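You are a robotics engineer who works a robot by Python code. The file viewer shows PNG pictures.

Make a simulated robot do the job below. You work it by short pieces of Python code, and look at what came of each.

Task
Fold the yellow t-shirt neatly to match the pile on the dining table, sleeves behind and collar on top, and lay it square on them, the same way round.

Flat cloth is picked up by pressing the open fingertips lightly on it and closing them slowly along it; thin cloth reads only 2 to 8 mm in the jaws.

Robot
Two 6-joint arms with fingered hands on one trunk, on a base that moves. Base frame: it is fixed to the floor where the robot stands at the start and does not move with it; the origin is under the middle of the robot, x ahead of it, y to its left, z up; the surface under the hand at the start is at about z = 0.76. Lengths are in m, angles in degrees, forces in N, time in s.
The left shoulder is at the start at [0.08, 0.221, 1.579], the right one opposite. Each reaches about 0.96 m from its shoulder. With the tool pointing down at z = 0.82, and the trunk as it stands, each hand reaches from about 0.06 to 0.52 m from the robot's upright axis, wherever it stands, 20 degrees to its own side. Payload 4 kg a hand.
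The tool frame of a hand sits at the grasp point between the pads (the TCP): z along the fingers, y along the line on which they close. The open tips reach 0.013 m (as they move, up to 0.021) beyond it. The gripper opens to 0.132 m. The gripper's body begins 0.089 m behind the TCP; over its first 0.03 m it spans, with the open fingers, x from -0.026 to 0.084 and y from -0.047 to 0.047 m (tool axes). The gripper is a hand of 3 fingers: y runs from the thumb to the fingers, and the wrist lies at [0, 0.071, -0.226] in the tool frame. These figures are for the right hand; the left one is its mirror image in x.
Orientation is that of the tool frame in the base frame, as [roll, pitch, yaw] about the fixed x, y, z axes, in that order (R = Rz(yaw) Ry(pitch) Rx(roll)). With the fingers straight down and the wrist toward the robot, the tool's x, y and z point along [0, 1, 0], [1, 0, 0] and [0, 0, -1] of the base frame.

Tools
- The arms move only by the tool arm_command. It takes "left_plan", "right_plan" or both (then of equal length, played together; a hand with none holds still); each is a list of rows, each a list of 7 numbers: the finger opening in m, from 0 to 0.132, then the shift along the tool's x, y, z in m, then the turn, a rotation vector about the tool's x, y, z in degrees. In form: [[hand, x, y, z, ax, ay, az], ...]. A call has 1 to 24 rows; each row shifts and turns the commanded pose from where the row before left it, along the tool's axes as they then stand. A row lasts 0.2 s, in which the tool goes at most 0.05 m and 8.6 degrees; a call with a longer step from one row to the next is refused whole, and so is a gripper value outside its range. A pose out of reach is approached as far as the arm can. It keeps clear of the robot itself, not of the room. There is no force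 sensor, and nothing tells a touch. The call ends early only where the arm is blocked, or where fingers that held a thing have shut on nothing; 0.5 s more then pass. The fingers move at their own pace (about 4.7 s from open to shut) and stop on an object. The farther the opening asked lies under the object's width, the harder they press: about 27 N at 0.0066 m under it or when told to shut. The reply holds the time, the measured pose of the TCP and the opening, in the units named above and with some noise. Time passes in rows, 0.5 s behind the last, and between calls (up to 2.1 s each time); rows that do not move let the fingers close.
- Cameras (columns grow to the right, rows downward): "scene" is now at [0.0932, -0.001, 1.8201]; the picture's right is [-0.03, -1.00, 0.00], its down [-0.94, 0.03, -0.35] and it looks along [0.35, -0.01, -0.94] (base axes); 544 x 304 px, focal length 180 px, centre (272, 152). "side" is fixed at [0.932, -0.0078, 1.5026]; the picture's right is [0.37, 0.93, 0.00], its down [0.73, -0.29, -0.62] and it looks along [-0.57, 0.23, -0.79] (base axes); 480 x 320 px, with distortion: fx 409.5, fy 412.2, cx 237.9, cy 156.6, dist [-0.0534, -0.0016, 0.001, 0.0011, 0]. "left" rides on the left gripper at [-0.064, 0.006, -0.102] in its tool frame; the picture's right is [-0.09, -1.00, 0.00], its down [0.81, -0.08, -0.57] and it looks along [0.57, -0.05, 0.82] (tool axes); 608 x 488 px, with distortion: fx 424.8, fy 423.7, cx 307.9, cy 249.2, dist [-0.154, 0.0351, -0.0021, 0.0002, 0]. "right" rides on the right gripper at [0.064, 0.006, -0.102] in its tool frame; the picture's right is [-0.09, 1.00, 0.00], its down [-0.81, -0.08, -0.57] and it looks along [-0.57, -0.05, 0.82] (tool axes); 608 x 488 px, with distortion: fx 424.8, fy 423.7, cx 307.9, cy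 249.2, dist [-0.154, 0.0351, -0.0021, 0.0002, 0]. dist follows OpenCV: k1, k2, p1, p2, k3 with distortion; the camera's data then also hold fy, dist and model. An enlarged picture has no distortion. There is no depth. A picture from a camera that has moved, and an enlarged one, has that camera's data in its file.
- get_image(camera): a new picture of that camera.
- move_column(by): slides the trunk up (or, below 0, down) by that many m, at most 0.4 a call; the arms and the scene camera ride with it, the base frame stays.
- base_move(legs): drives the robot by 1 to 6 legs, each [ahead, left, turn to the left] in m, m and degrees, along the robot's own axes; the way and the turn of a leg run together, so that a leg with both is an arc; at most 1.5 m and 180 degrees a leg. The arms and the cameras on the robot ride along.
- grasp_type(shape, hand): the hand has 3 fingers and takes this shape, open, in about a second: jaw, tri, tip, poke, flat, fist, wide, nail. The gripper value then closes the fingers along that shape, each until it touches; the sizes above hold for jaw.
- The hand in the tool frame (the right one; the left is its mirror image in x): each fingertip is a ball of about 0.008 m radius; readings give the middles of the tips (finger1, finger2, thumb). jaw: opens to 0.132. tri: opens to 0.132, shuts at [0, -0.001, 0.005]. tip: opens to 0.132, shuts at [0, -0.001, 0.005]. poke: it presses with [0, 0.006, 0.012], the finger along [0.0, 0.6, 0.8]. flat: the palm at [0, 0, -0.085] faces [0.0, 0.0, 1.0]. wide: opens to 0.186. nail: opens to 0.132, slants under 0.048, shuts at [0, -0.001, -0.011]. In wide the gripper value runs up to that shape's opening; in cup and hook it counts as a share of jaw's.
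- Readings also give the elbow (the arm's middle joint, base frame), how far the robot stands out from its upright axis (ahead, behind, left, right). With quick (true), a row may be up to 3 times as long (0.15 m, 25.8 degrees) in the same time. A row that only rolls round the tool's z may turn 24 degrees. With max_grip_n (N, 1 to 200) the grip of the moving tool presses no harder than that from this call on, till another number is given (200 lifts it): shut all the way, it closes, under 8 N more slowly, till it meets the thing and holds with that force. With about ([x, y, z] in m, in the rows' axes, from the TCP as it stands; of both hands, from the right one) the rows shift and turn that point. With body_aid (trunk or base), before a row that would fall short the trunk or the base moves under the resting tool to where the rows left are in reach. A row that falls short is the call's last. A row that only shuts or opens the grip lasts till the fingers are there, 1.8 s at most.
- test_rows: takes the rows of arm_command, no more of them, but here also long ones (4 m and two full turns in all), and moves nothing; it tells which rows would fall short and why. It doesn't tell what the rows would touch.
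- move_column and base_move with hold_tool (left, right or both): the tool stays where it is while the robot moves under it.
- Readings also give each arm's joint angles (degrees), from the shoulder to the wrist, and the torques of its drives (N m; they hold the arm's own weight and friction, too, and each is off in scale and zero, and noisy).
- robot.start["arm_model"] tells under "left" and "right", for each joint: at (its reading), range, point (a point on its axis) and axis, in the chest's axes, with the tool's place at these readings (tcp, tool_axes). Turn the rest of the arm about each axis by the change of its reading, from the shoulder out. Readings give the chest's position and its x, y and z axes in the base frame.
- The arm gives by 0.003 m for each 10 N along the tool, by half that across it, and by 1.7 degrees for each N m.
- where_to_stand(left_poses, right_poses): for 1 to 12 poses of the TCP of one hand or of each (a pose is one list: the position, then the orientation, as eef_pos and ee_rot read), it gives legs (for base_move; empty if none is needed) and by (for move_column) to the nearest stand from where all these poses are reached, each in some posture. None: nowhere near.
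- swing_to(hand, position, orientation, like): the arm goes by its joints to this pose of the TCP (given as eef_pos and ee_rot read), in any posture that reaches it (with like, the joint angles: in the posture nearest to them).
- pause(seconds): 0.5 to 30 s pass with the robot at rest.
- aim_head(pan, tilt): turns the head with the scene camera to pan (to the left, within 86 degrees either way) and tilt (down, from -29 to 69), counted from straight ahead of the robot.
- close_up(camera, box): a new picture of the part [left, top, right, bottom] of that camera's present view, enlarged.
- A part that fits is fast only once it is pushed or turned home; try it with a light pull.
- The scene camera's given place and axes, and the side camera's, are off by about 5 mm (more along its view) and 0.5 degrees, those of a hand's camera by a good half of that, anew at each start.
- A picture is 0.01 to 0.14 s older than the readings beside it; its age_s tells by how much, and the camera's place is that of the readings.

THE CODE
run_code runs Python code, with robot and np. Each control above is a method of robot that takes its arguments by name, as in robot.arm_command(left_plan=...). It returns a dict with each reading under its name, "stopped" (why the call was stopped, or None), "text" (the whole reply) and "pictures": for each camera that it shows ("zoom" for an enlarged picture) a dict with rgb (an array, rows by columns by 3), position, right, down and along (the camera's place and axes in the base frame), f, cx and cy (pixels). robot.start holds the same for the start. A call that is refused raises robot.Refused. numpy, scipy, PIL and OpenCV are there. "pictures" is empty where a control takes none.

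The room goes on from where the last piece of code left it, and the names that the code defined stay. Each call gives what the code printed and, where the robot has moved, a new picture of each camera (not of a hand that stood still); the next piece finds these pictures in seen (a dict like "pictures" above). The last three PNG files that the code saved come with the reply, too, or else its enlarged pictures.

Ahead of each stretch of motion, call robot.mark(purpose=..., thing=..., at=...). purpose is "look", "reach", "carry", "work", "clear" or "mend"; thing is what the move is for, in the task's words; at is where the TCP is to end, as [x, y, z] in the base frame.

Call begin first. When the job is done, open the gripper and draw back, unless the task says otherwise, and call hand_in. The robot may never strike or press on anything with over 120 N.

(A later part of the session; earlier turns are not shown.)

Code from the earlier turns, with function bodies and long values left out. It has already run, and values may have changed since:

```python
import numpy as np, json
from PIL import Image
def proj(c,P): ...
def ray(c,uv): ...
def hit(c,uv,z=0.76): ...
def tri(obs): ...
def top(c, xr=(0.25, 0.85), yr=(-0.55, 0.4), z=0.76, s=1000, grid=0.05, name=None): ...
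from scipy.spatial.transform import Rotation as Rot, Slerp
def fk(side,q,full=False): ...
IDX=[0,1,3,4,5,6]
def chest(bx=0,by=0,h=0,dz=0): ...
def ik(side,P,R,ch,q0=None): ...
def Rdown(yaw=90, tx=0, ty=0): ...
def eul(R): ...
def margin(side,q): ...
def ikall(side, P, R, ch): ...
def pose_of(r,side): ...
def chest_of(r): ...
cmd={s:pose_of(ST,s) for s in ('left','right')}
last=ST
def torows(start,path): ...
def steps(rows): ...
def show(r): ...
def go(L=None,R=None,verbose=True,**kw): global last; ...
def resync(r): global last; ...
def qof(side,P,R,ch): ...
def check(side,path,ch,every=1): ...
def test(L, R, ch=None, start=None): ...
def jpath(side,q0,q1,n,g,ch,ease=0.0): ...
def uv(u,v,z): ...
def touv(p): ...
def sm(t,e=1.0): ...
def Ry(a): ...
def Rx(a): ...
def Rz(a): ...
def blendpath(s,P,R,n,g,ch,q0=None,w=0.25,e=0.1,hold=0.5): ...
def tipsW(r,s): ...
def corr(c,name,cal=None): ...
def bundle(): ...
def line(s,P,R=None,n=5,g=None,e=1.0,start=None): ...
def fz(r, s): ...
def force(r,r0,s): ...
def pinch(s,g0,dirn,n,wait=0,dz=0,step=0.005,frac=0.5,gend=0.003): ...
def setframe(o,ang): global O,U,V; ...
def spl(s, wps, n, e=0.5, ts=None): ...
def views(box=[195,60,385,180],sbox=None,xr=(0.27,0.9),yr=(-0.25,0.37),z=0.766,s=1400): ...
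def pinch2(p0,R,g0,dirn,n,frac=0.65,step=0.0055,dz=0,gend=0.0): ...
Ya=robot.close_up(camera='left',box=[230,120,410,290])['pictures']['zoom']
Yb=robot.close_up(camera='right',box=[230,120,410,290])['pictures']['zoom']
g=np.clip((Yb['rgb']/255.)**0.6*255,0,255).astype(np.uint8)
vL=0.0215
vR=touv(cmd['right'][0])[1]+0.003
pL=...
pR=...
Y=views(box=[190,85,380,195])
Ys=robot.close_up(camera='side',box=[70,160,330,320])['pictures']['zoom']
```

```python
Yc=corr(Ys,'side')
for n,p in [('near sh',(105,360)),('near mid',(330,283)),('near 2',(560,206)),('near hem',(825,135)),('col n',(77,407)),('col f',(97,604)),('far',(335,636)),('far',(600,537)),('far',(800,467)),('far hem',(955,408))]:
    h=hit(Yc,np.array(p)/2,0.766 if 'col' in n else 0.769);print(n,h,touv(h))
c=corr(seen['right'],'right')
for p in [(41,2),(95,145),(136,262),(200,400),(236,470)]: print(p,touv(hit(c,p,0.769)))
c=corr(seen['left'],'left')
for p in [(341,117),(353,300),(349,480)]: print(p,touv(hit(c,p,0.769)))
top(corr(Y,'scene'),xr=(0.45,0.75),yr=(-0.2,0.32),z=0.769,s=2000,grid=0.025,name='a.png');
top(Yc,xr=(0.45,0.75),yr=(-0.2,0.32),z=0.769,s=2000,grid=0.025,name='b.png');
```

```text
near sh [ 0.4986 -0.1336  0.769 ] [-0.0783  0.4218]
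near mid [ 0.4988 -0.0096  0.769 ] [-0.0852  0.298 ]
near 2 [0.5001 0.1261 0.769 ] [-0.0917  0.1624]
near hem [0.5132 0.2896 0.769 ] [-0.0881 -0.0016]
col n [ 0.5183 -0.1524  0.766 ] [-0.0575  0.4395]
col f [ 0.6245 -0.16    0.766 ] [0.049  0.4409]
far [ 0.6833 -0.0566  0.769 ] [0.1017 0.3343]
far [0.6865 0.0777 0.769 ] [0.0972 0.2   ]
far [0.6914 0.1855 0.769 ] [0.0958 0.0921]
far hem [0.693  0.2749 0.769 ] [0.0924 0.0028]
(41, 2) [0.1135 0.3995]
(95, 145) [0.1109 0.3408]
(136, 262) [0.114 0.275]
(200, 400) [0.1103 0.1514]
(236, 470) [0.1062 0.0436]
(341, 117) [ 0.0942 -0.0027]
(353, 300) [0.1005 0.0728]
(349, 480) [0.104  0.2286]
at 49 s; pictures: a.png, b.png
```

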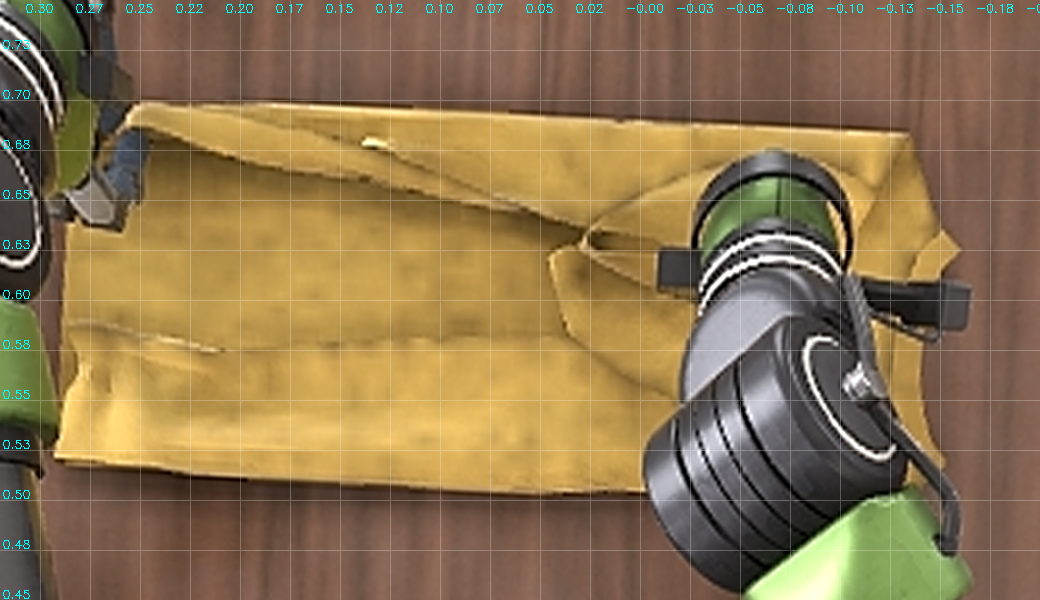

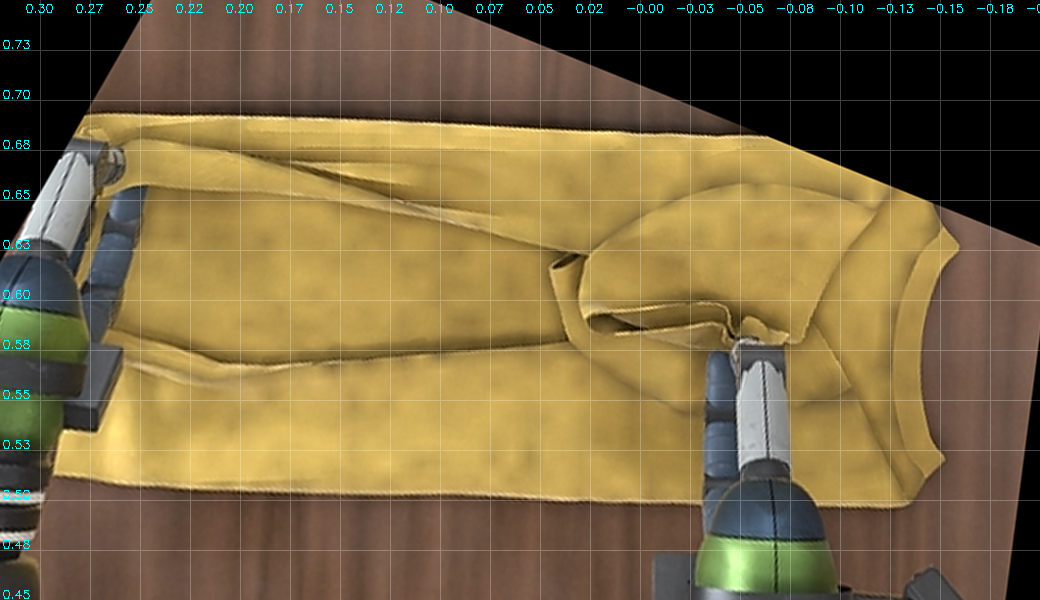

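```python
def by_thumb(T,R,g): return (np.array(T)-R@np.array([0,-(g/2+0.008),0.004]),R,g)
robot.mark(purpose='work',thing='yellow t-shirt, set the far fold and let it lie',at=list(uv(-0.05,vR,0.797)))
pL=line('left',uv(0.072,vL,0.789),n=5);pR=line('right',uv(-0.024,vR,0.7955),n=5)
n=9
for i in range(1,n+1):
    t=i/n;g=0.012+(0.042-0.012)*min(1,(i-1)/6);lean=-22+32*sm(t,0.5);m=sm(max(0,(t-0.3)/0.7),0.5)
    pL.append(by_thumb(uv(0.0825-0.008*m,vL,0.790-0.005*sm(t)),Ry(lean)@Rdown(260),g))
    pR.append(by_thumb(uv(-0.0135-0.008*m,vR,0.7965-0.007*sm(t)),Ry(lean)@Rdown(267),g))
print(min(qof('left',p,r,chest_of(last))[1] for p,r,g in pL),min(qof('right',p,r,chest_of(last))[1] for p,r,g in pR))
print(np.array([np.r_[touv(p),p[2]] for p,r,g in pL]))
r=go(pL,pR)
def sideview(box=[70,160,330,320],z=0.769,xr=(0.45,0.75),yr=(-0.2,0.32)):
    Ys=robot.close_up(camera='side',box=box)['pictures']['zoom']
    Image.fromarray(Ys['rgb']).resize((960,640),Image.BICUBIC).save('c.png')
    top(corr(Ys,'side'),xr=xr,yr=yr,z=z,s=2000,grid=0.025,name='b.png');return Ys
Ys=sideview()
```

```text
7.835418956452372 21.492574981218354
[[0.0756 0.0215 0.789 ]
 [0.0746 0.0215 0.789 ]
 [0.0734 0.0215 0.789 ]
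 [0.0724 0.0215 0.789 ]
 [0.072  0.0215 0.789 ]
 [0.0681 0.0199 0.789 ]
 [0.0656 0.0196 0.7886]
 [0.063  0.0193 0.7886]
 [0.0595 0.019  0.7888]
 [0.0558 0.0187 0.7895]
 [0.052  0.0184 0.7905]
 [0.0483 0.0181 0.7918]
 [0.0474 0.0181 0.7929]
 [0.0468 0.0181 0.7939]]
t 52.5 stopped None base [0.1089, -0.0011, 0.0] chest [0.1129, 0.0006, 1.3299]
left [0.6463 0.2625 0.7941] [170.2, -1.8, -99.8] open 0.042 err mm [-0.4  0.2  0.2] deg [-0.1 -0.   0.1]
   q [7.0, 8.1, 0.0, 99.2, 10.0, -78.6, 164.1] tq [-0.58, 13.74, -0.01, 6.26, 0.12, -0.1, -0.3] tips [[-0.0121, 0.0295, 0.0049], [0.0121, 0.0292, 0.0051], [0.0003, -0.0299, 0.0034]]
right [ 0.5326 -0.0503  0.7978] [170.0, -0.4, -92.9] open 0.0427 err mm [ 0.3 -0.2 -0.7] deg [0.1 0.  0.1]
   q [-29.1, -2.8, 0.0, 112.5, -15.9, -83.9, -149.9] tq [-1.47, 8.08, 0.03, 8.0, -0.08, 0.23, -0.13] tips [[0.012, 0.0289, 0.0059], [-0.0121, 0.0292, 0.005], [-0.0001, -0.0297, 0.0041]]
at 52 s; pictures: scene, right, left, side, c.png, b.png
```

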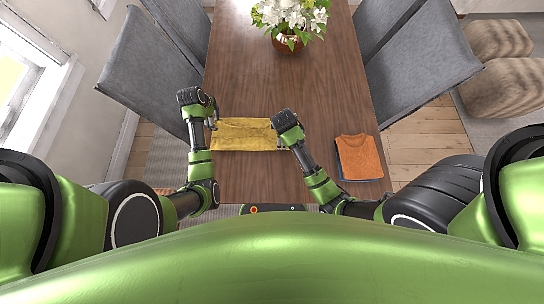

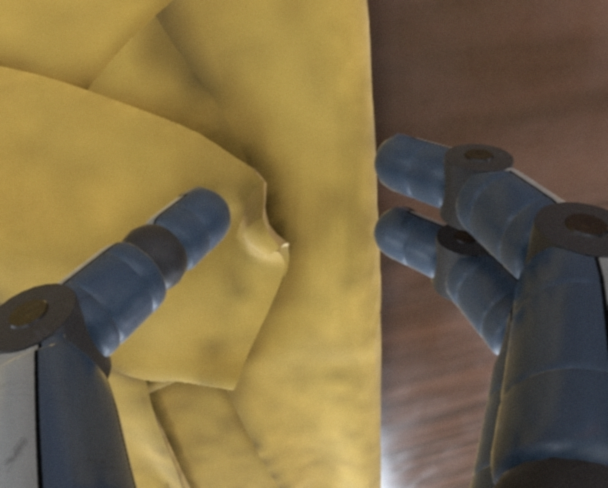

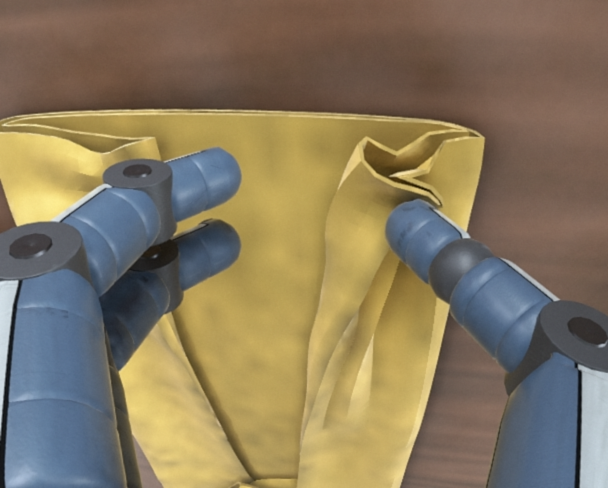

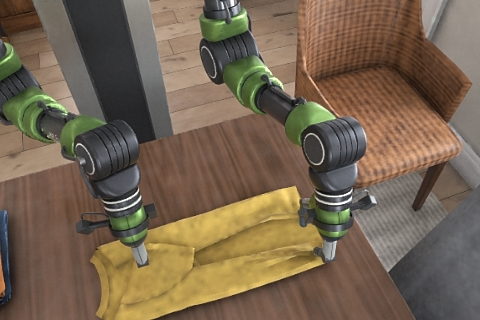

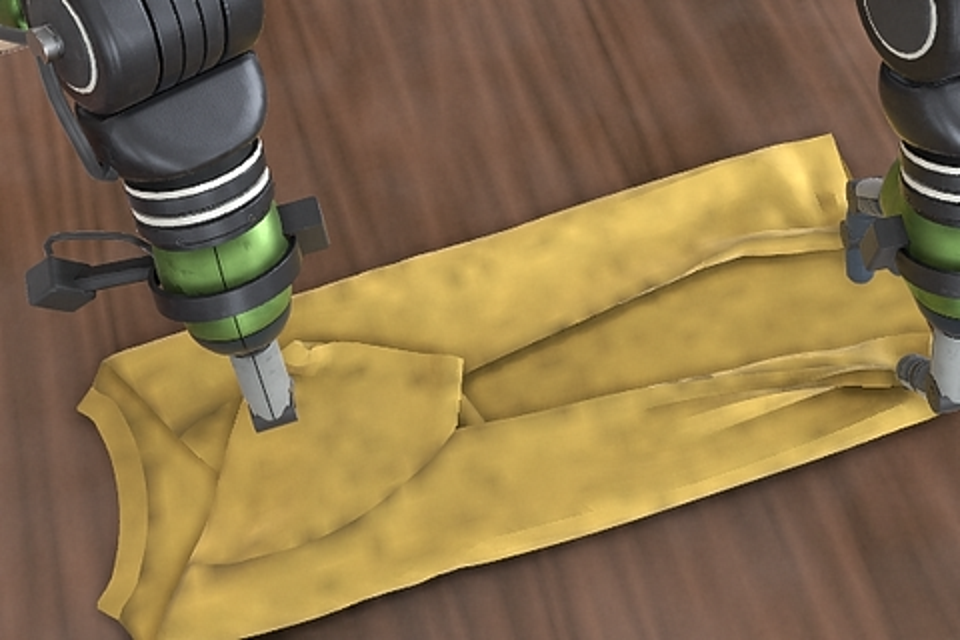

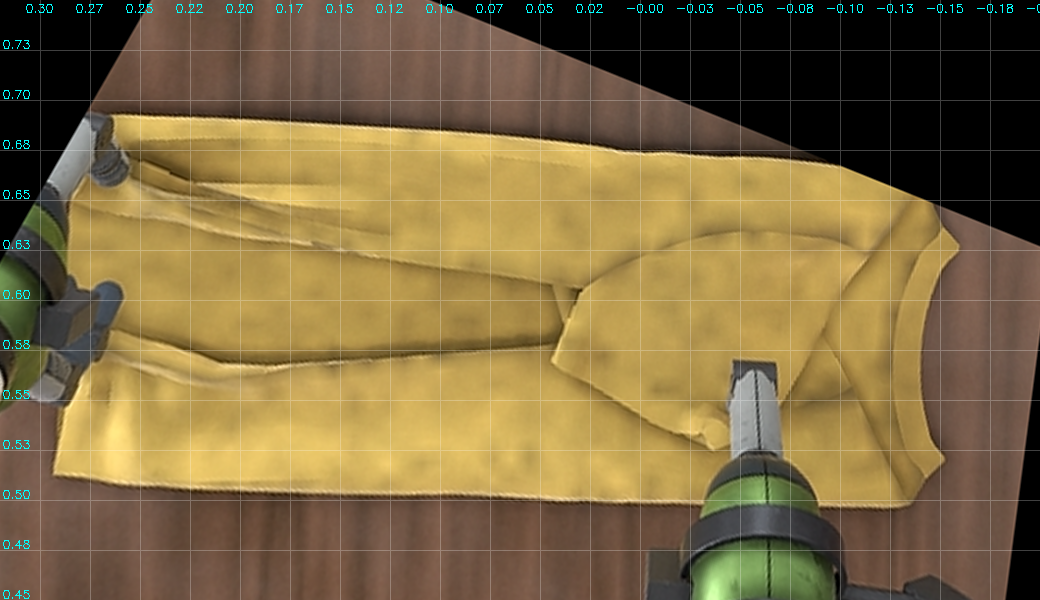

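```python
robot.mark(purpose='work',thing='yellow t-shirt, brush the far hem corner flat',at=list(uv(-0.015,vL,0.80)))
RL=Ry(10)@Rdown(260)
pL=spl('left',[by_thumb(uv(0.045,vL,0.7845),RL,0.042),by_thumb(uv(0.012,vL,0.784),RL,0.042),by_thumb(uv(-0.005,vL,0.81),RL,0.042)],14,e=0.3,ts=[0.38,0.75,1])
pR=spl('right',[(uv(-0.065,vR,0.80),Ry(10)@Rdown(267),0.042),(uv(-0.07,vR-0.01,0.86),Ry(4)@Rdown(255),0.042)],14,e=0.5,ts=[0.3,1])
r=go(pL,pR)
Y=views(box=[190,95,330,175],xr=(0.45,0.75),yr=(-0.2,0.32),z=0.769,s=2000)
Ys=sideview()
```

```text
t 55.8 stopped None base [0.1089, -0.0011, 0.0] chest [0.1121, 0.0006, 1.3299]
left [0.5672 0.2676 0.8189] [170.2, -1.7, -99.8] open 0.042 err mm [-0.1  0.7  0. ] deg [ 0.  -0.1  0.1]
   q [9.5, -2.4, 0.0, 115.7, 11.0, -84.9, 162.9] tq [-0.25, 10.07, 0.29, 6.36, 0.09, -0.19, -0.04] tips [[-0.0121, 0.0295, 0.0049], [0.0121, 0.0292, 0.0051], [0.0003, -0.0299, 0.0034]]
right [ 0.5126 -0.039   0.8596] [176.2, -1.0, -105.1] open 0.0427 err mm [ 0.3 -0.2 -0.4] deg [ 0.  -0.1 -0.1]
   q [-36.6, -3.0, 0.0, 122.7, -28.4, -95.2, -137.4] tq [-2.31, 7.75, 0.02, 8.02, -0.34, 0.26, -0.14] tips [[0.012, 0.0289, 0.0059], [-0.0121, 0.0292, 0.005], [-0.0001, -0.0297, 0.0041]]
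at 56 s; pictures: scene, right, left, side, a.png, c.png, b.png
```

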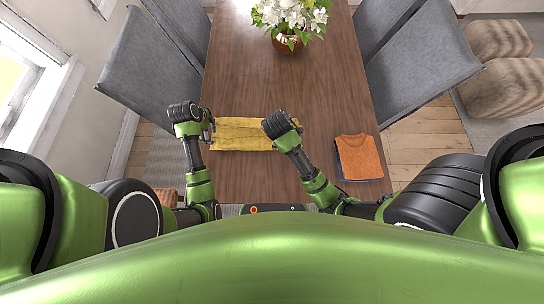

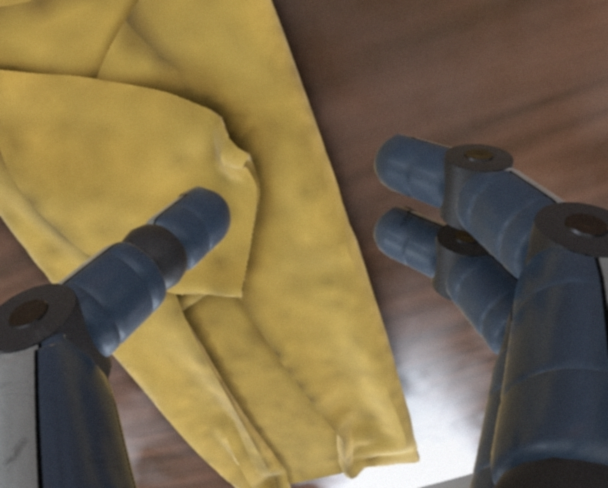

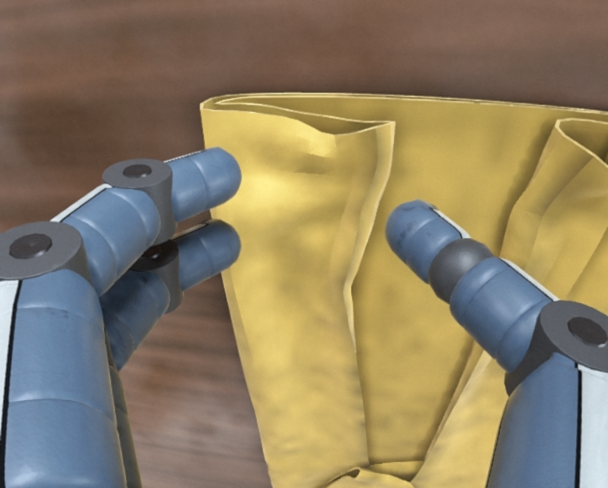

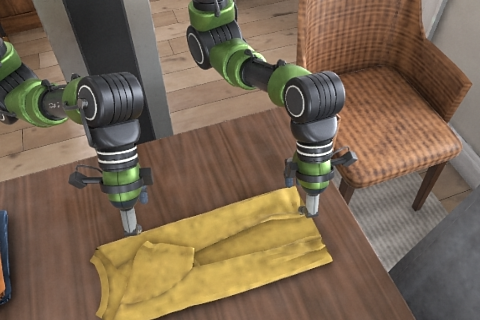

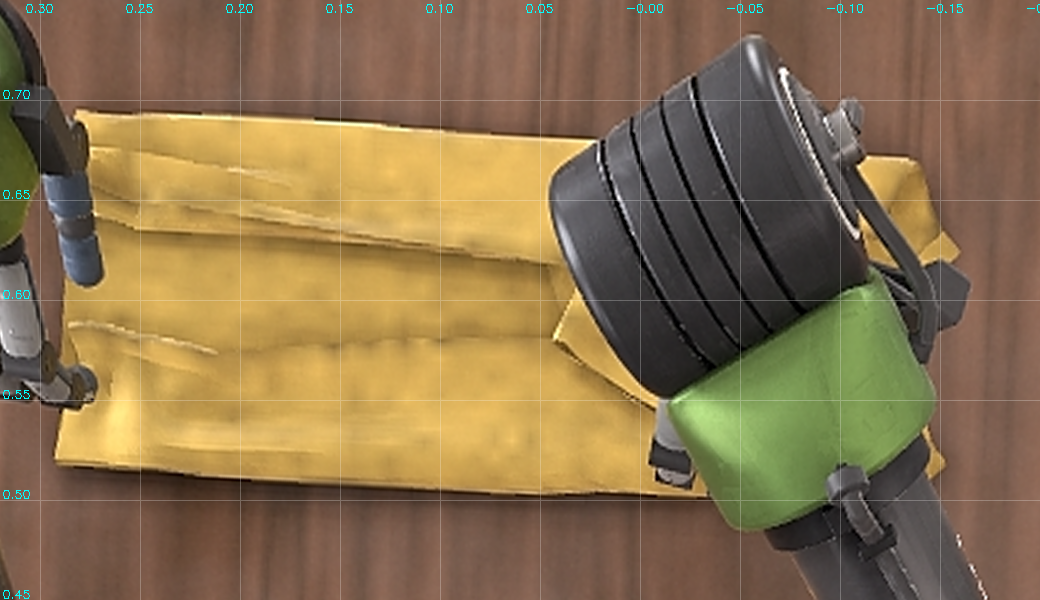

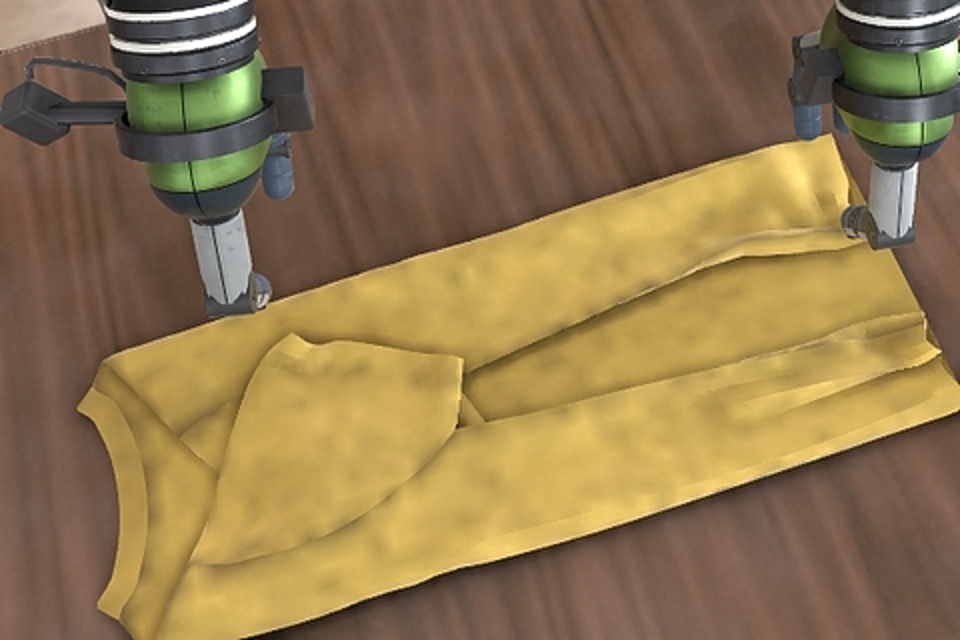

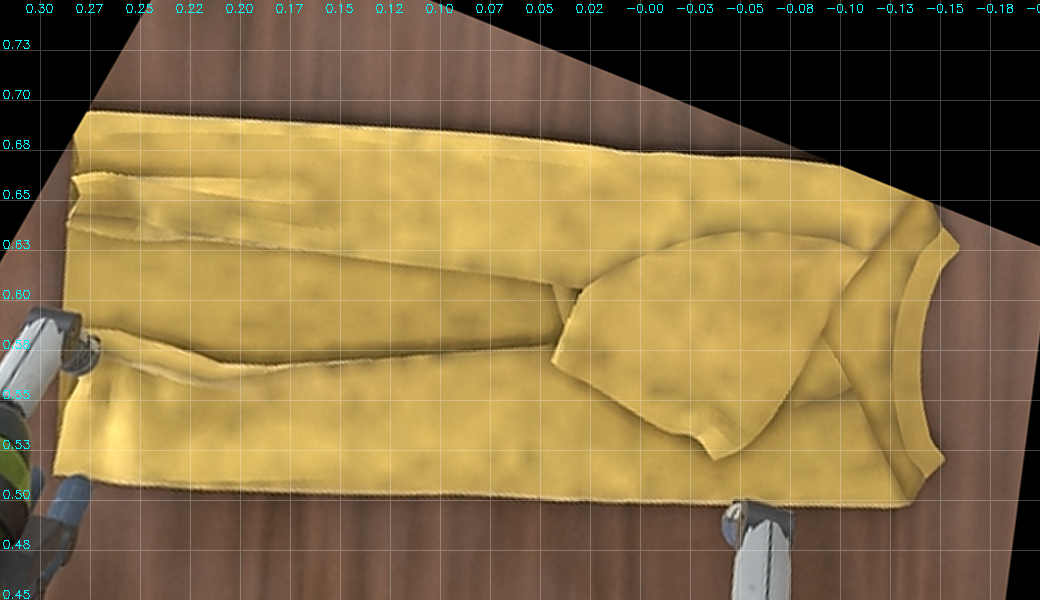

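```python
def lean(d,a):
    d=np.r_[d[:2],0];d=d/np.linalg.norm(d);return Rot.from_rotvec(np.cross([0,0,1],d)*np.radians(a)).as_matrix()
def segd(p1,q1,p2,q2):
    t=np.linspace(0,1,25)[:,None];A=p1+(q1-p1)*t;B=p2+(q2-p2)*t
    return np.linalg.norm(A[:,None]-B[None],axis=2).min()
def caps(s,P,R,ch):
    q,m=qof(s,P,R,ch)
    if q is None: return None,None,m
    _,_,pts=fk(s,q,True);w=lambda p:ch[0]+ch[1]@p
    sx=1 if s=='right' else -1;T=lambda v:np.array(P)+R@np.array(v)
    el,wr,f0=w(pts[3]),w(pts[5]),w(pts[4])
    ax=np.cross(wr-f0,w(pts[6])-wr);ax/=np.linalg.norm(ax)
    C={'upper':(w(pts[1]),el,.06),'fore':(f0,wr,.04),'elb':(el,f0,.055),'wrist':(wr-ax*.02,wr+ax*.02,.048),'hand':(wr,T([0,.01,-.14]),.04),'palm':(T([0,-.015,-.11]),T([0,.015,-.11]),.032),
       'cam':(T([sx*.03,.006,-.11]),T([sx*.068,.006,-.108]),.02),'fing':(T([0,.03,-.08]),T([0,.03,-.02]),.024),'th':(T([0,-.03,-.08]),T([0,-.03,-.02]),.014)}
    return C,q,m
def clear(PL,RL,PR,RR,ch):
    a,qa,ma=caps('left',PL,RL,ch);b,qb,mb=caps('right',PR,RR,ch)
    if a is None or b is None: return (-1,'far'),ma,mb,qa,qb
    d=min((segd(x[0],x[1],y[0],y[1])-x[2]-y[2],k+'-'+l) for k,x in a.items() for l,y in b.items())
    return d,ma,mb,qa,qb
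def rep(n,PL,RL,PR,RR,ch):
    d,ma,mb,qa,qb=clear(PL,RL,PR,RR,ch)
    print('%-10s clr %4.0f %-12s mL %4.0f mR %4.0f'%(n,d[0]*1000,d[1],ma,mb),None if qa is None else np.round(qa[IDX]).astype(int),None if qb is None else np.round(qb[IDX]).astype(int))
def pair(c,head,z,yL,yR,lL,lR,fl,half=0.062):
    # c: mid xy; head: heading of line L->R ; yL,yR yaw rel. to head; lL,lR outward leans; fl lean toward heading head-90
    a=np.radians(head);u=np.array([np.cos(a),np.sin(a)]);v=np.array([np.sin(a),-np.cos(a)])
    F=lean(v,fl)
    return np.r_[c-u*half,z],F@lean(-u,lL)@Rdown(head+yL),np.r_[c+u*half,z],F@lean(u,lR)@Rdown(head+yR)
for name,(yL,yR,lL,lR) in {'L0R0':(0,0,10,4),'L180R0':(180,0,3,3)}.items():
  for st in [(0.109,0,0,-0.257),(0.109,0,0,-0.12),(0.109,-0.12,0,-0.12),(0.109,-0.12,0,-0.2)]:
    ch=chest(*st);print(name,st)
    rep('hem',*pair(uv(0.002,0.015,0)[:2],-3.3,0.777,yL,yR,lL,lR,0),ch)
    rep('apex',*pair(uv(0.002,0.21,0)[:2],-3.3,0.93,yL,yR,lL,lR,15),ch)
    rep('rel',*pair(uv(0.002,0.40,0)[:2],-3.3,0.80,yL,yR,lL,lR,25),ch)
    rep('pinch',*pair(uv(0.002,0.415,0)[:2],-3.3,0.78,yL,yR,lL,lR,0),ch)
    rep('lift',*pair(uv(0.002,0.36,0)[:2],-3.3,1.03,yL,yR,lL,lR,-20),ch)
    rep('hang',*pair(np.array([0.35,-0.393]),-88.5,1.03,yL,yR,lL,lR,-20),ch)
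    rep('lay0',*pair(np.array([0.53,-0.393]),-88.5,0.82,yL,yR,lL,lR,0),ch)
    rep('lay45',*pair(np.array([0.53,-0.393]),-88.5,0.82,yL,yR,lL,lR,-45),ch)
```

```text
L0R0 (0.109, 0, 0, -0.257)
hem        clr   31 wrist-fore   mL   21 mR   25 [ -3 -11 116 -40 -94 -93] [-40  50  27  37 -56 120]
apex       clr   -2 wrist-fore   mL  -16 mR   22 [ -42    9  117  -73 -131  -98] [-19  23  96  51 -93 129]
rel        clr  -70 wrist-fore   mL  -17 mR   15 [ -60   30   58  -55 -132  -54] [   7   13   85   66 -100   98]
pinch      clr  -60 wrist-fore   mL   -8 mR   15 [ -55   19   80  -37 -123  -48] [  -2   13   90   41 -100  105]
lift       clr  -46 fing-elb     mL  -33 mR  -16 [ -44   24  123  -41 -148  -79] [ -18   34  105   27 -131  132]
hang       clr  -16 fing-elb     mL   -3 mR  -28 [ -72   39   95  -19 -118 -113] [  55   14  142   32 -143  153]
lay0       clr   30 wrist-fore   mL   42 mR   30 [ -62   33   66  -33  -73 -110] [ 43   0 112  29 -85 142]
lay45      clr -1000 far          mL  -17 mR    6 None [  29   22   82    0 -109  153]
L0R0 (0.109, 0, 0, -0.12)
hem        clr -1000 far          mL   39 mR  -65 [ -3 -10  92 -41 -76 -78] None
apex       clr  -26 wrist-fore   mL   -7 mR   35 [ -42    3  100  -58 -122  -73] [-19  19  80  52 -80 113]
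rel        clr -1000 far          mL  -24 mR   26 None [  7  17  55  64 -89  75]
pinch      clr  -53 wrist-fore   mL   13 mR   34 [ -55   24   51  -31 -102  -33] [ -2  15  64  41 -81  89]
lift       clr   -1 hand-fore    mL  -14 mR    1 [ -44   10  115  -27 -129  -61] [ -18   23   97   22 -114  123]
hang       clr    6 fing-elb     mL   14 mR   -3 [ -72   29   87  -17 -101 -107] [  55   -4  132   21 -118  137]
lay0       clr   30 wrist-fore   mL   26 mR   42 [-62  41  28 -43 -50 -90] [ 42  -2  91  32 -65 130]
lay45      clr -1000 far          mL  -82 mR   19 None [ 28  24  55   0 -85 153]
L0R0 (0.109, -0.12, 0, -0.12)
hem        clr -1000 far          mL   52 mR -134 [ 18  -7  89 -38 -63 -96] None
apex       clr    6 wrist-fore   mL    6 mR   47 [ -26   -8  111  -58 -109  -82] [-31  28  66  50 -68 117]
rel        clr  -34 wrist-fore   mL   -1 mR   39 [ -52   18   54  -50 -116  -43] [ -8  17  55  68 -76  81]
pinch      clr  -16 wrist-fore   mL   12 mR   44 [ -46    6   75  -35 -103  -45] [-16  19  59  41 -71  99]
lift       clr   16 wrist-fore   mL  -11 mR    9 [ -29    0  127  -27 -126  -76] [ -30   30   86   19 -106  132]
hang       clr   50 wrist-fore   mL    7 mR    2 [ -67   13  111  -17 -108 -114] [  36  -18  145   16 -112  152]
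lay0       clr   59 wrist-fore   mL   51 mR   25 [ -56   16   69  -33  -58 -108] [ 26 -12 102  24 -57 147]
lay45      clr -1000 far          mL  -11 mR    6 None [ 16  15  68   1 -89 166]
L0R0 (0.109, -0.12, 0, -0.2)
hem        clr -1000 far          mL   42 mR  -94 [  18   -9  104  -35  -73 -105] None
apex       clr    6 wrist-fore   mL   -1 mR   39 [ -26   -5  122  -63 -116  -95] [-31  29  78  47 -76 127]
rel        clr  -50 wrist-fore   mL  -10 mR   33 [ -53   13   74  -58 -125  -58] [ -8  13  75  65 -82  96]
pinch      clr  -35 wrist-fore   mL    1 mR   33 [ -46    4   91  -38 -114  -54] [-16  16  76  39 -82 109]
lift       clr   11 fing-elb     mL  -24 mR   -1 [ -29    9  134  -34 -139  -86] [ -30   35   91   21 -116  136]
hang       clr   16 fing-elb     mL   -5 mR  -15 [ -67   20  117  -18 -120 -118] [  37   -7  153   19 -130  159]
lay0       clr   56 wrist-fore   mL   45 mR   19 [ -56   15   84  -30  -70 -116] [ 26 -12 115  21 -69 153]
lay45      clr   51 wrist-wrist  mL   33 mR    6 [ -41   37   47    9  -82 -132] [  16   14   84    1 -103  166]
L180R0 (0.109, 0, 0, -0.257)
hem        clr   16 cam-palm     mL    1 mR   28 [  20   -2  108   42 -114   81] [-41  49  30  36 -56 121]
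apex       clr   16 cam-palm     mL   -5 mR   22 [ -22    7  127   27 -120  124] [-19  23  97  51 -93 129]
rel        clr   16 cam-palm     mL   21 mR   16 [-49  16  90   9 -94 136] [  7  12  86  66 -99  98]
pinch      clr   16 cam-palm     mL   37 mR   16 [-41   7  98  30 -78 127] [ -2  13  91  41 -99 104]
lift       clr  -37 th-elb       mL   14 mR  -16 [ -24   14  130   54 -101  143] [ -18   34  106   26 -131  132]
hang       clr  -10 th-elb       mL   -9 mR  -28 [ -60   46   72   71 -124  102] [  55   14  142   30 -143  152]
lay0       clr -1000 far          mL   -9 mR   30 None [ 42   0 113  28 -84 142]
lay45      clr -1000 far          mL -139 mR    6 None [  28   21   82    0 -109  152]
L180R0 (0.109, 0, 0, -0.12)
hem        clr -1000 far          mL   18 mR  -62 [ 20  -1  84  38 -97  66] None
apex       clr   16 cam-palm     mL   16 mR   36 [-22  -3 113  23 -99 113] [-19  18  81  52 -79 112]
rel        clr   14 wrist-elb    mL   40 mR   26 [-49  17  66   9 -71 132] [  7  17  57  64 -89  75]
pinch      clr   16 cam-palm     mL   57 mR   34 [-41   8  73  35 -58 113] [ -2  15  65  41 -81  89]
lift       clr    6 palm-fore    mL   29 mR    1 [-24   1 118  53 -86 123] [ -18   22   98   21 -114  122]
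hang       clr   16 cam-palm     mL   -2 mR   -2 [ -60   40   59   61 -117   82] [  55   -4  133   20 -117  137]
lay0       clr -1000 far          mL  -71 mR   42 None [ 42  -2  92  32 -64 130]
lay45      clr -1000 far          mL -210 mR   20 None [ 28  23  56   0 -85 152]
L180R0 (0.109, -0.12, 0, -0.12)
hem        clr -1000 far          mL   11 mR -132 [  35    8   73   33 -104   52] None
apex       clr   16 cam-palm     mL    8 mR   48 [  -2   -7  117   26 -107   96] [-31  27  67  49 -67 117]
rel        clr   16 cam-palm     mL   38 mR   40 [-37   3  84  11 -77 121] [ -8  17  56  68 -75  81]
pinch      clr   16 cam-palm     mL   47 mR   45 [-26  -3  86  39 -68 102] [-16  18  60  41 -70  99]
lift       clr   16 cam-palm     mL   14 mR    9 [  -5   -4  123   62 -101  115] [ -30   29   87   19 -106  132]
hang       clr   16 cam-palm     mL  -12 mR    2 [ -54   23   88   68 -127   92] [  36  -18  145   15 -111  152]
lay0       clr   16 cam-palm     mL   20 mR   24 [-45  43  25  30 -95  41] [ 25 -12 102  23 -56 148]
lay45      clr -1000 far          mL -147 mR    7 None [ 15  15  69   1 -89 165]
L180R0 (0.109, -0.12, 0, -0.2)
hem        clr -1000 far          mL   -1 mR  -92 [  35    6   89   36 -116   60] None
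apex       clr   16 cam-palm     mL   -4 mR   39 [  -2   -2  126   29 -119  103] [-31  28  79  46 -76 126]
rel        clr   16 cam-palm     mL   25 mR   33 [-38   3  98  11 -90 124] [ -8  13  76  65 -82  95]
pinch      clr   16 cam-palm     mL   36 mR   33 [-26  -4 101  36 -79 110] [-16  15  77  39 -82 109]
lift       clr   16 cam-palm     mL    8 mR   -1 [  -5    3  131   65 -107  128] [ -30   35   92   20 -116  135]
hang       clr   16 cam-palm     mL  -16 mR  -15 [ -54   27   96   77 -131  106] [  36   -7  153   18 -130  158]
lay0       clr   16 cam-palm     mL    2 mR   19 [ -45   34   54   33 -113   52] [ 25 -12 115  20 -68 153]
lay45      clr -1000 far          mL -100 mR    6 None [  15   13   84    1 -103  166]
at 56 s; pictures: none, as the robot has not moved
```

```python
setframe([0.604,0.285],2.8)
ch=chest_of(last)
def pr(v,z,fl,yL=188,yR=0,lL=3,lR=3,half=0.064,u0=0.0): return pair(uv(u0,v,0)[:2],-2.8,z,yL,yR,lL,lR,fl,half)
for n,a in [('pre',(0.018,0.83,-4)),('hem',(0.018,0.777,-4)),('a',(0.035,0.777,-4)),('b',(0.06,0.83,10)),('c',(0.13,0.90,25)),('apex',(0.215,0.93,35)),('d',(0.30,0.895,40)),('e',(0.385,0.80,40)),('f',(0.44,0.80,0)),('nose',(0.24,0.785,-18)),('nose2',(0.26,0.85,20))]:
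    rep(n,*pr(*a),ch)
PL,RL,PR,RR=pr(0.018,0.83,-4)
pL=blendpath('left',PL,RL,24,0.032,ch,w=0.3,e=0.6);pR=blendpath('right',PR,RR,24,0.032,ch,w=0.7,e=0.5)
print(steps(torows(cmd['left'],pL)),steps(torows(cmd['right'],pR)))
for i in range(0,24,2): print(np.round(pL[i][0],3),np.round(pR[i][0],3),end=' ');rep(str(i),pL[i][0],pL[i][1],pR[i][0],pR[i][1],ch)
print(robot.test_rows(left_plan=torows(cmd['left'],pL),right_plan=torows(cmd['right'],pR))['text'])
```

```text
pre        clr   21 cam-palm     mL   -1 mR   36 [  22   -1  114   49 -116   94] [-41  50  38  30 -66 128]
hem        clr -1000 far          mL    5 mR   -3 [  22   -3  107   46 -110   87] None
a          clr   21 cam-palm     mL    6 mR   27 [  19   -4  108   46 -109   89] [-40  50  29  32 -59 122]
b          clr   21 cam-palm     mL    5 mR   46 [   7   -4  121   33 -110  100] [-34  35  62  43 -69 123]
c          clr   21 cam-palm     mL   -2 mR   37 [ -16    1  127   14 -117  116] [-24  24  85  58 -78 121]
apex       clr   21 cam-palm     mL   -7 mR   30 [ -34   10  121    0 -122  126] [-12  18  94  71 -85 118]
d          clr   21 cam-palm     mL   -0 mR   23 [ -46   15  105   -6 -115  135] [  0  14  91  80 -92 108]
e          clr   15 hand-fore    mL   18 mR   16 [-53  21  81  -6 -97 143] [ 10  14  75  80 -99  90]
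f          clr   15 hand-fore    mL   34 mR   12 [-44   9  98  24 -75 138] [   1   14   92   41 -103  104]
nose       clr   21 cam-palm     mL   29 mR   26 [ -6  -8 109  56 -86 106] [-29  27  71  20 -89 124]
nose2      clr   21 cam-palm     mL   13 mR   27 [ -32    3  116   14 -102  130] [-12  17  90  58 -88 114]
(np.float64(0.0083), np.float64(4.25)) (np.float64(0.0291), np.float64(14.55))
[0.562 0.268 0.813] [ 0.516 -0.02   0.849] 0          clr  176 wrist-wrist  mL   10 mR   21 [ 10  -2 116  12 -86 162] [ -37   -2  121  -27  -94 -131]
[0.558 0.269 0.813] [0.537 0.028 0.843] 2          clr  161 wrist-wrist  mL   14 mR   22 [ 10  -2 116  14 -87 158] [ -37    1  116  -23  -93 -115]
[0.555 0.27  0.815] [0.564 0.079 0.844] 4          clr  132 palm-fing    mL   19 mR   24 [ 11  -2 115  17 -90 153] [-37   4 111 -19 -91 -96]
[0.553 0.271 0.817] [0.596 0.124 0.851] 6          clr   79 palm-fing    mL   22 mR   27 [ 12  -1 115  20 -93 147] [-36   7 106 -13 -88 -73]
[0.551 0.271 0.819] [0.631 0.158 0.86 ] 8          clr   49 palm-fing    mL   19 mR   29 [ 13   0 115  24 -96 141] [-37  10 100  -8 -86 -47]
[0.55  0.271 0.821] [0.665 0.181 0.865] 10         clr   54 palm-fing    mL   16 mR   31 [ 14   0 114  28 -99 134] [-38  13  95  -2 -84 -19]
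[0.547 0.271 0.822] [0.696 0.197 0.864] 12         clr    4 palm-cam     mL   13 mR   33 [  15    0  114   32 -102  127] [-40  18  87   3 -82  10]
[0.545 0.272 0.824] [0.715 0.206 0.854] 14         clr   15 palm-cam     mL    9 mR   35 [  16    0  114   36 -106  119] [-41  23  79   9 -80  38]
[0.543 0.272 0.825] [0.718 0.214 0.841] 16         clr   21 palm-hand    mL    6 mR   38 [  18    0  114   40 -109  112] [-42  30  71  14 -77  65]
[0.542 0.271 0.827] [0.708 0.225 0.83 ] 18         clr   16 cam-palm     mL    4 mR   41 [  19    0  114   43 -111  106] [-42  36  61  19 -74  89]
[0.54  0.271 0.828] [0.691 0.24  0.826] 20         clr    9 cam-palm     mL    1 mR   44 [  21   -1  114   46 -114  100] [-42  42  52  24 -71 108]
[0.54 0.27 0.83] [0.674 0.256 0.828] 22         clr   17 cam-palm     mL   -1 mR   41 [  22   -1  114   48 -116   96] [-41  47  43  28 -68 123]
every row is in reach
left fingertips at the last pose, as now bent (base frame): [[0.548, 0.3, 0.824], [0.525, 0.297, 0.822], [0.542, 0.24, 0.828]]
right fingertips at the last pose, as now bent (base frame): [[0.677, 0.234, 0.826], [0.653, 0.235, 0.827], [0.668, 0.293, 0.824]]
at 56 s; pictures: scene, side
```

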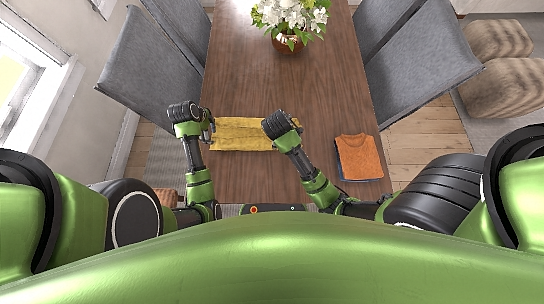

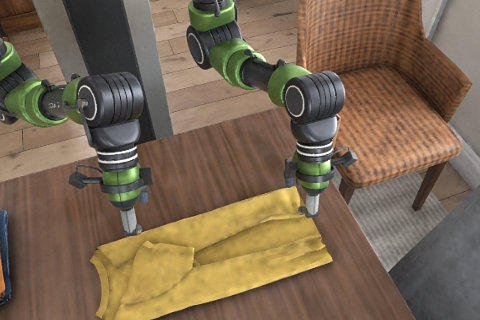

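```python
keys=[(0.018,0.82,-4),(0.018,0.777,-4),(0.06,0.83,10),(0.13,0.90,22),(0.215,0.93,28),(0.30,0.895,35),(0.385,0.80,40),(0.44,0.80,0),(0.24,0.785,-18)]
res=[]
for bx in (0.05,0.08,0.109):
 for by in (0,0.04,0.08,0.12):
  for h in (0,10):
   for dz in (-0.257,-0.22,-0.18):
    ch=chest(bx,by,h,dz);ms=[];eb=[]
    for a in keys:
        PL,RL,PR,RR=pr(*a)
        qa,ma=qof('left',PL,RL,ch);qb,mb=qof('right',PR,RR,ch)
        ms+=[ma,mb];eb+=[0 if qa is None else qa[3],0 if qb is None else qb[3]]
    res.append((min(min(ms),(min(eb)-20)*0.7),bx,by,h,dz,round(min(ms)),round(min(eb))))
for x in sorted(res,reverse=True)[:20]: print(x)
print([x for x in res if x[4]==-0.257 and x[3]==0])
```

```text
(np.float64(10.440802630920672), 0.109, 0.04, 10, -0.18, 10, 37)
(np.float64(6.7619899479254), 0.08, 0.12, 0, -0.22, 7, 31)
(np.float64(6.32682163978285), 0.08, 0.08, 10, -0.22, 6, 32)
(np.float64(5.333516854943696), 0.08, 0.04, 10, -0.22, 5, 39)
(np.float64(4.706942469343744), 0.109, 0.12, 0, -0.22, 5, 41)
(np.float64(4.593304611874899), 0.109, 0.08, 10, -0.22, 5, 43)
(np.float64(4.409516844299021), 0.109, 0.08, 10, -0.18, 7, 26)
(np.float64(4.105718466952823), 0.109, 0.04, 10, -0.22, 4, 50)
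(np.float64(3.9271412693904466), 0.109, 0.08, 0, -0.22, 4, 43)
(np.float64(3.6336975911576186), 0.08, 0.08, 0, -0.22, 5, 25)
(np.float64(3.615299280506818), 0.05, 0.08, 10, -0.257, 4, 33)
(np.float64(3.1486272394809642), 0.109, 0.08, 0, -0.18, 10, 24)
(np.float64(2.9004185985833573), 0.05, 0.12, 0, -0.257, 3, 33)
(np.float64(2.5321858104297235), 0.109, 0, 10, -0.22, 3, 36)
(np.float64(2.417758523768896), 0.109, 0.04, 0, -0.22, 2, 25)
(np.float64(1.7872365504366599), 0.08, 0.08, 10, -0.257, 2, 44)
(np.float64(1.4445269699687628), 0.05, 0.04, 10, -0.257, 1, 36)
(np.float64(1.3006285549085277), 0.08, 0.12, 0, -0.257, 1, 43)
(np.float64(1.0579937994340145), 0.109, 0.12, 0, -0.18, 7, 22)
(np.float64(0.2535650751277956), 0.109, 0.08, 10, -0.257, 0, 52)
[(np.float64(-42.35220962676733), 0.05, 0, 0, -0.257, -42, 0), (np.float64(-20.54996784271246), 0.05, 0.04, 0, -0.257, -21, 0), (-14.0, 0.05, 0.08, 0, -0.257, 0, 0), (np.float64(2.9004185985833573), 0.05, 0.12, 0, -0.257, 3, 33), (np.float64(-21.1848613902379), 0.08, 0, 0, -0.257, -21, 0), (np.float64(-2.6544755415809504), 0.08, 0.04, 0, -0.257, -3, 19), (np.float64(-0.801455391297921), 0.08, 0.08, 0, -0.257, -1, 41), (np.float64(1.3006285549085277), 0.08, 0.12, 0, -0.257, 1, 43), (-14.0, 0.109, 0, 0, -0.257, -5, 0), (np.float64(-3.7470963088943137), 0.109, 0.04, 0, -0.257, -4, 40), (np.float64(-2.0180214581764915), 0.109, 0.08, 0, -0.257, -2, 52), (np.float64(-0.039262656924108796), 0.109, 0.12, 0, -0.257, 0, 51)]
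at 56 s; pictures: none, as the robot has not moved
```

```python
robot.mark(purpose='reach',thing='yellow t-shirt, the two hem corners of the strip',at=list(uv(0.064,0.018,0.82)))
r=robot.move_column(by=0.055)
r=robot.base_move(legs=[[0,0.085,0]]);resync(r);show(r)
ch=chest_of(last)
for a in keys: rep(str(a[0]),*pr(*a),ch)
PL,RL,PR,RR=pr(0.018,0.82,-4)
pL=blendpath('left',PL,RL,24,0.032,ch,w=0.3,e=0.6);pR=blendpath('right',PR,RR,24,0.032,ch,w=0.6,e=0.5)
print(steps(torows(cmd['left'],pL)),steps(torows(cmd['right'],pR)))
for i in range(0,24,2): print(np.round(pL[i][0],3),np.round(pR[i][0],3),end=' ');rep(str(i),pL[i][0],pL[i][1],pR[i][0],pR[i][1],ch)
print(robot.test_rows(left_plan=torows(cmd['left'],pL),right_plan=torows(cmd['right'],pR))['text'])
```

```text
t 59.2 stopped None base [0.1109, 0.0835, -0.0] chest [0.112, 0.0825, 1.3853]
left [0.5674 0.3495 0.8743] [170.2, -1.7, -99.8] open 0.042 err mm [0. 0. 0.] deg [0. 0. 0.]
   q [9.4, -2.4, 0.0, 115.7, 11.0, -84.9, 163.0] tq [-0.4, 9.16, -0.64, 7.12, 0.15, -0.03, -0.17] tips [[-0.0121, 0.0295, 0.0049], [0.0121, 0.0292, 0.0051], [0.0003, -0.0299, 0.0034]]
right [0.5125 0.0431 0.9146] [176.1, -1.0, -105.1] open 0.0427 err mm [0. 0. 0.] deg [0. 0. 0.]
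   q [-36.5, -3.0, 0.0, 122.7, -28.3, -95.2, -137.4] tq [-1.7, 7.01, 0.03, 8.03, -0.2, 0.39, -0.08] tips [[0.012, 0.0289, 0.0059], [-0.0121, 0.0292, 0.005], [-0.0001, -0.0297, 0.0041]]
0.018      clr   21 cam-palm     mL   15 mR   47 [   9   -6  109   45 -100   95] [-35  38  49  32 -68 122]
0.018      clr   21 cam-palm     mL   20 mR   34 [  9  -6 102  45 -95  90] [-35  41  36  34 -60 116]
0.06       clr   21 cam-palm     mL   20 mR   43 [ -8  -7 113  29 -95 107] [-27  27  66  46 -72 114]
0.13       clr   21 cam-palm     mL   11 mR   32 [ -27    1  118   14 -104  124] [-16  19  85  59 -83 114]
0.215      clr   21 cam-palm     mL    7 mR   23 [ -40   11  110    5 -108  135] [ -4  16  92  68 -92 111]
0.3        clr   21 hand-fore    mL   14 mR   15 [ -51   20   90   -2 -101  142] [   8   14   84   76 -100   99]
0.385      clr  -40 wrist-elb    mL   22 mR    9 [-58  34  50  -6 -80 150] [  19   20   57   76 -106   76]
0.44       clr    6 hand-fore    mL   32 mR   13 [-51  18  77  23 -61 140] [  11   15   82   40 -102   90]
0.24       clr   21 cam-palm     mL   45 mR   29 [-20  -5  97  55 -70 106] [-21  21  72  21 -86 115]
(np.float64(0.0089), np.float64(4.2)) (np.float64(0.0244), np.float64(14.51))
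[0.562 0.348 0.867] [0.515 0.06  0.904] 0          clr  176 wrist-wrist  mL   10 mR   20 [  9  -2 116  12 -85 162] [ -36   -2  121  -27  -95 -131]
[0.559 0.345 0.864] [0.533 0.102 0.897] 2          clr  163 wrist-wrist  mL   14 mR   22 [  9  -3 115  14 -86 158] [ -36    0  117  -23  -93 -116]
[0.556 0.341 0.86 ] [0.556 0.144 0.895] 4          clr  137 palm-fing    mL   19 mR   24 [  9  -3 115  16 -87 153] [-35   2 113 -18 -91 -97]
[0.554 0.334 0.856] [0.585 0.177 0.896] 6          clr   86 palm-fing    mL   25 mR   27 [  9  -3 114  19 -89 147] [-34   3 109 -13 -88 -75]
[0.553 0.326 0.852] [0.615 0.199 0.897] 8          clr   55 palm-fing    mL   25 mR   29 [  8  -3 113  22 -90 141] [-33   4 104  -7 -86 -50]
[0.551 0.317 0.847] [0.645 0.212 0.894] 10         clr   51 palm-fing    mL   23 mR   31 [  8  -3 112  26 -92 134] [-34   6 100  -1 -84 -23]
[0.548 0.309 0.842] [0.673 0.221 0.884] 12         clr   13 palm-cam     mL   22 mR   33 [  8  -3 112  30 -93 127] [-36   9  93   5 -82   6]
[0.546 0.301 0.836] [0.692 0.225 0.869] 14         clr    1 palm-cam     mL   20 mR   35 [  8  -4 111  33 -95 120] [-37  14  86  10 -80  34]
[0.544 0.292 0.831] [0.698 0.228 0.85 ] 16         clr   13 palm-palm    mL   19 mR   37 [  8  -5 111  37 -96 112] [-37  20  79  16 -78  60]
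[0.542 0.285 0.827] [0.693 0.235 0.834] 18         clr   10 cam-palm     mL   17 mR   40 [  8  -5 110  40 -98 106] [-37  26  70  21 -75  84]
[0.541 0.278 0.824] [0.683 0.245 0.824] 20         clr    3 cam-palm     mL   16 mR   43 [  9  -6 109  43 -99 100] [-36  31  61  26 -72 103]
[0.54  0.272 0.821] [0.672 0.258 0.82 ] 22         clr   14 cam-palm     mL   15 mR   46 [   9   -6  109   45 -100   96] [-36  36  53  30 -69 117]
every row is in reach
left fingertips at the last pose, as now bent (base frame): [[0.548, 0.3, 0.813], [0.524, 0.298, 0.812], [0.542, 0.24, 0.818]]
right fingertips at the last pose, as now bent (base frame): [[0.677, 0.234, 0.817], [0.653, 0.236, 0.818], [0.668, 0.294, 0.814]]
at 59 s; pictures: scene, right, left, side
```

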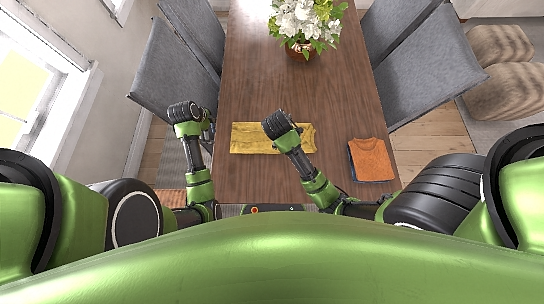

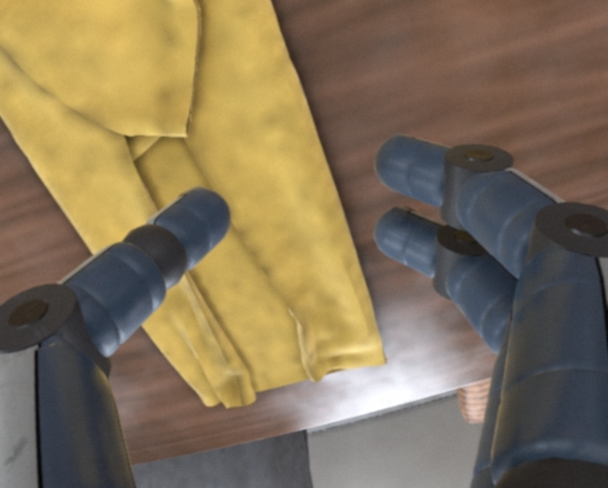

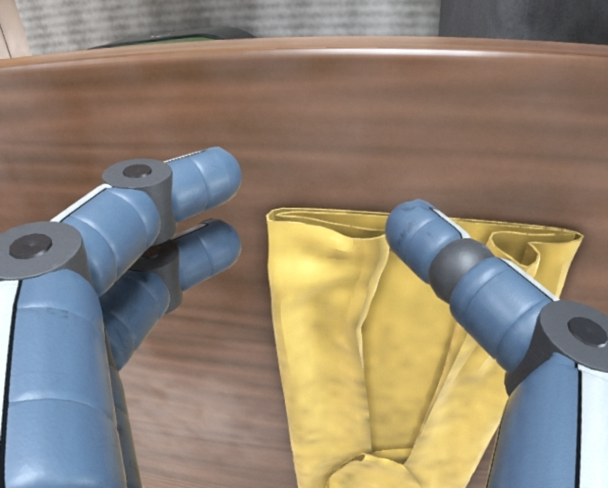

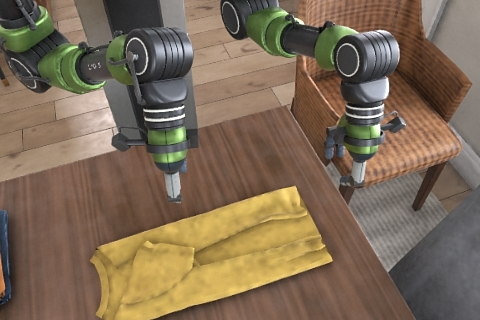

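```python
pR2=[];pL2=[]
for i,(a,b) in enumerate(zip(pL,pR)):
    t=(i+1)/24;w=np.sin(np.pi*t**1.8)**0.8 if t<1 else 0
    pR2.append((b[0]+np.array([0.012,-0.035,0])*w,b[1],b[2]));pL2.append((a[0]+np.array([-0.012,0.0,0])*w,a[1],a[2]))
print(steps(torows(cmd['left'],pL2)),steps(torows(cmd['right'],pR2)))
cl_=[clear(a[0],a[1],b[0],b[1],ch) for a,b in zip(pL2,pR2)];print([round(c[0][0]*1000) for c in cl_],min(min(c[1],c[2]) for c in cl_))
t=robot.test_rows(left_plan=torows(cmd['left'],pL2),right_plan=torows(cmd['right'],pR2))['text'];print(t)
if t.startswith('every') and min(c[0][0] for c in cl_)>0.012:
    r=go(pL2,pR2,quick=True)
```

```text
(np.float64(0.0091), np.float64(4.2)) (np.float64(0.0229), np.float64(14.51))
[177, 171, 166, 162, 144, 120, 99, 85, 77, 77, 83, 68, 45, 34, 39, 56, 53, 51, 48, 37, 30, 26, 24, 21] 10.345269063105548
every row is in reach
left fingertips at the last pose, as now bent (base frame): [[0.548, 0.3, 0.813], [0.525, 0.298, 0.812], [0.542, 0.24, 0.818]]
right fingertips at the last pose, as now bent (base frame): [[0.677, 0.235, 0.816], [0.653, 0.236, 0.818], [0.668, 0.294, 0.814]]
t 64.7 stopped None base [0.1109, 0.0835, -0.0] chest [0.1129, 0.0843, 1.3852]
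left [0.5394 0.2711 0.8201] [-175.5, 2.4, -174.3] open 0.0324 err mm [0.2 1.  0.1] deg [-0.1 -0.   0.3]
   q [9.0, -7.1, 0.0, 108.7, 45.2, -98.9, 94.1] tq [0.0, 8.44, -0.36, 6.5, 0.56, -0.32, -0.32] tips [[-0.0119, 0.0237, 0.0055], [0.0119, 0.0248, 0.0053], [-0.0003, -0.0253, 0.0043]]
right [0.6663 0.2654 0.82  ] [175.8, 2.9, -3.0] open 0.0329 err mm [-0.7  1.5  0. ] deg [-0.2 -0.1  0. ]
   q [-35.7, 36.8, 0.0, 50.0, 31.4, -67.6, 122.5] tq [-2.0, 19.9, -0.02, 8.36, 0.44, 0.23, -0.15] tips [[0.0122, 0.024, 0.0047], [-0.0127, 0.0234, 0.0047], [-0.0008, -0.0252, 0.0041]]
at 65 s; pictures: scene, right, left, side
```

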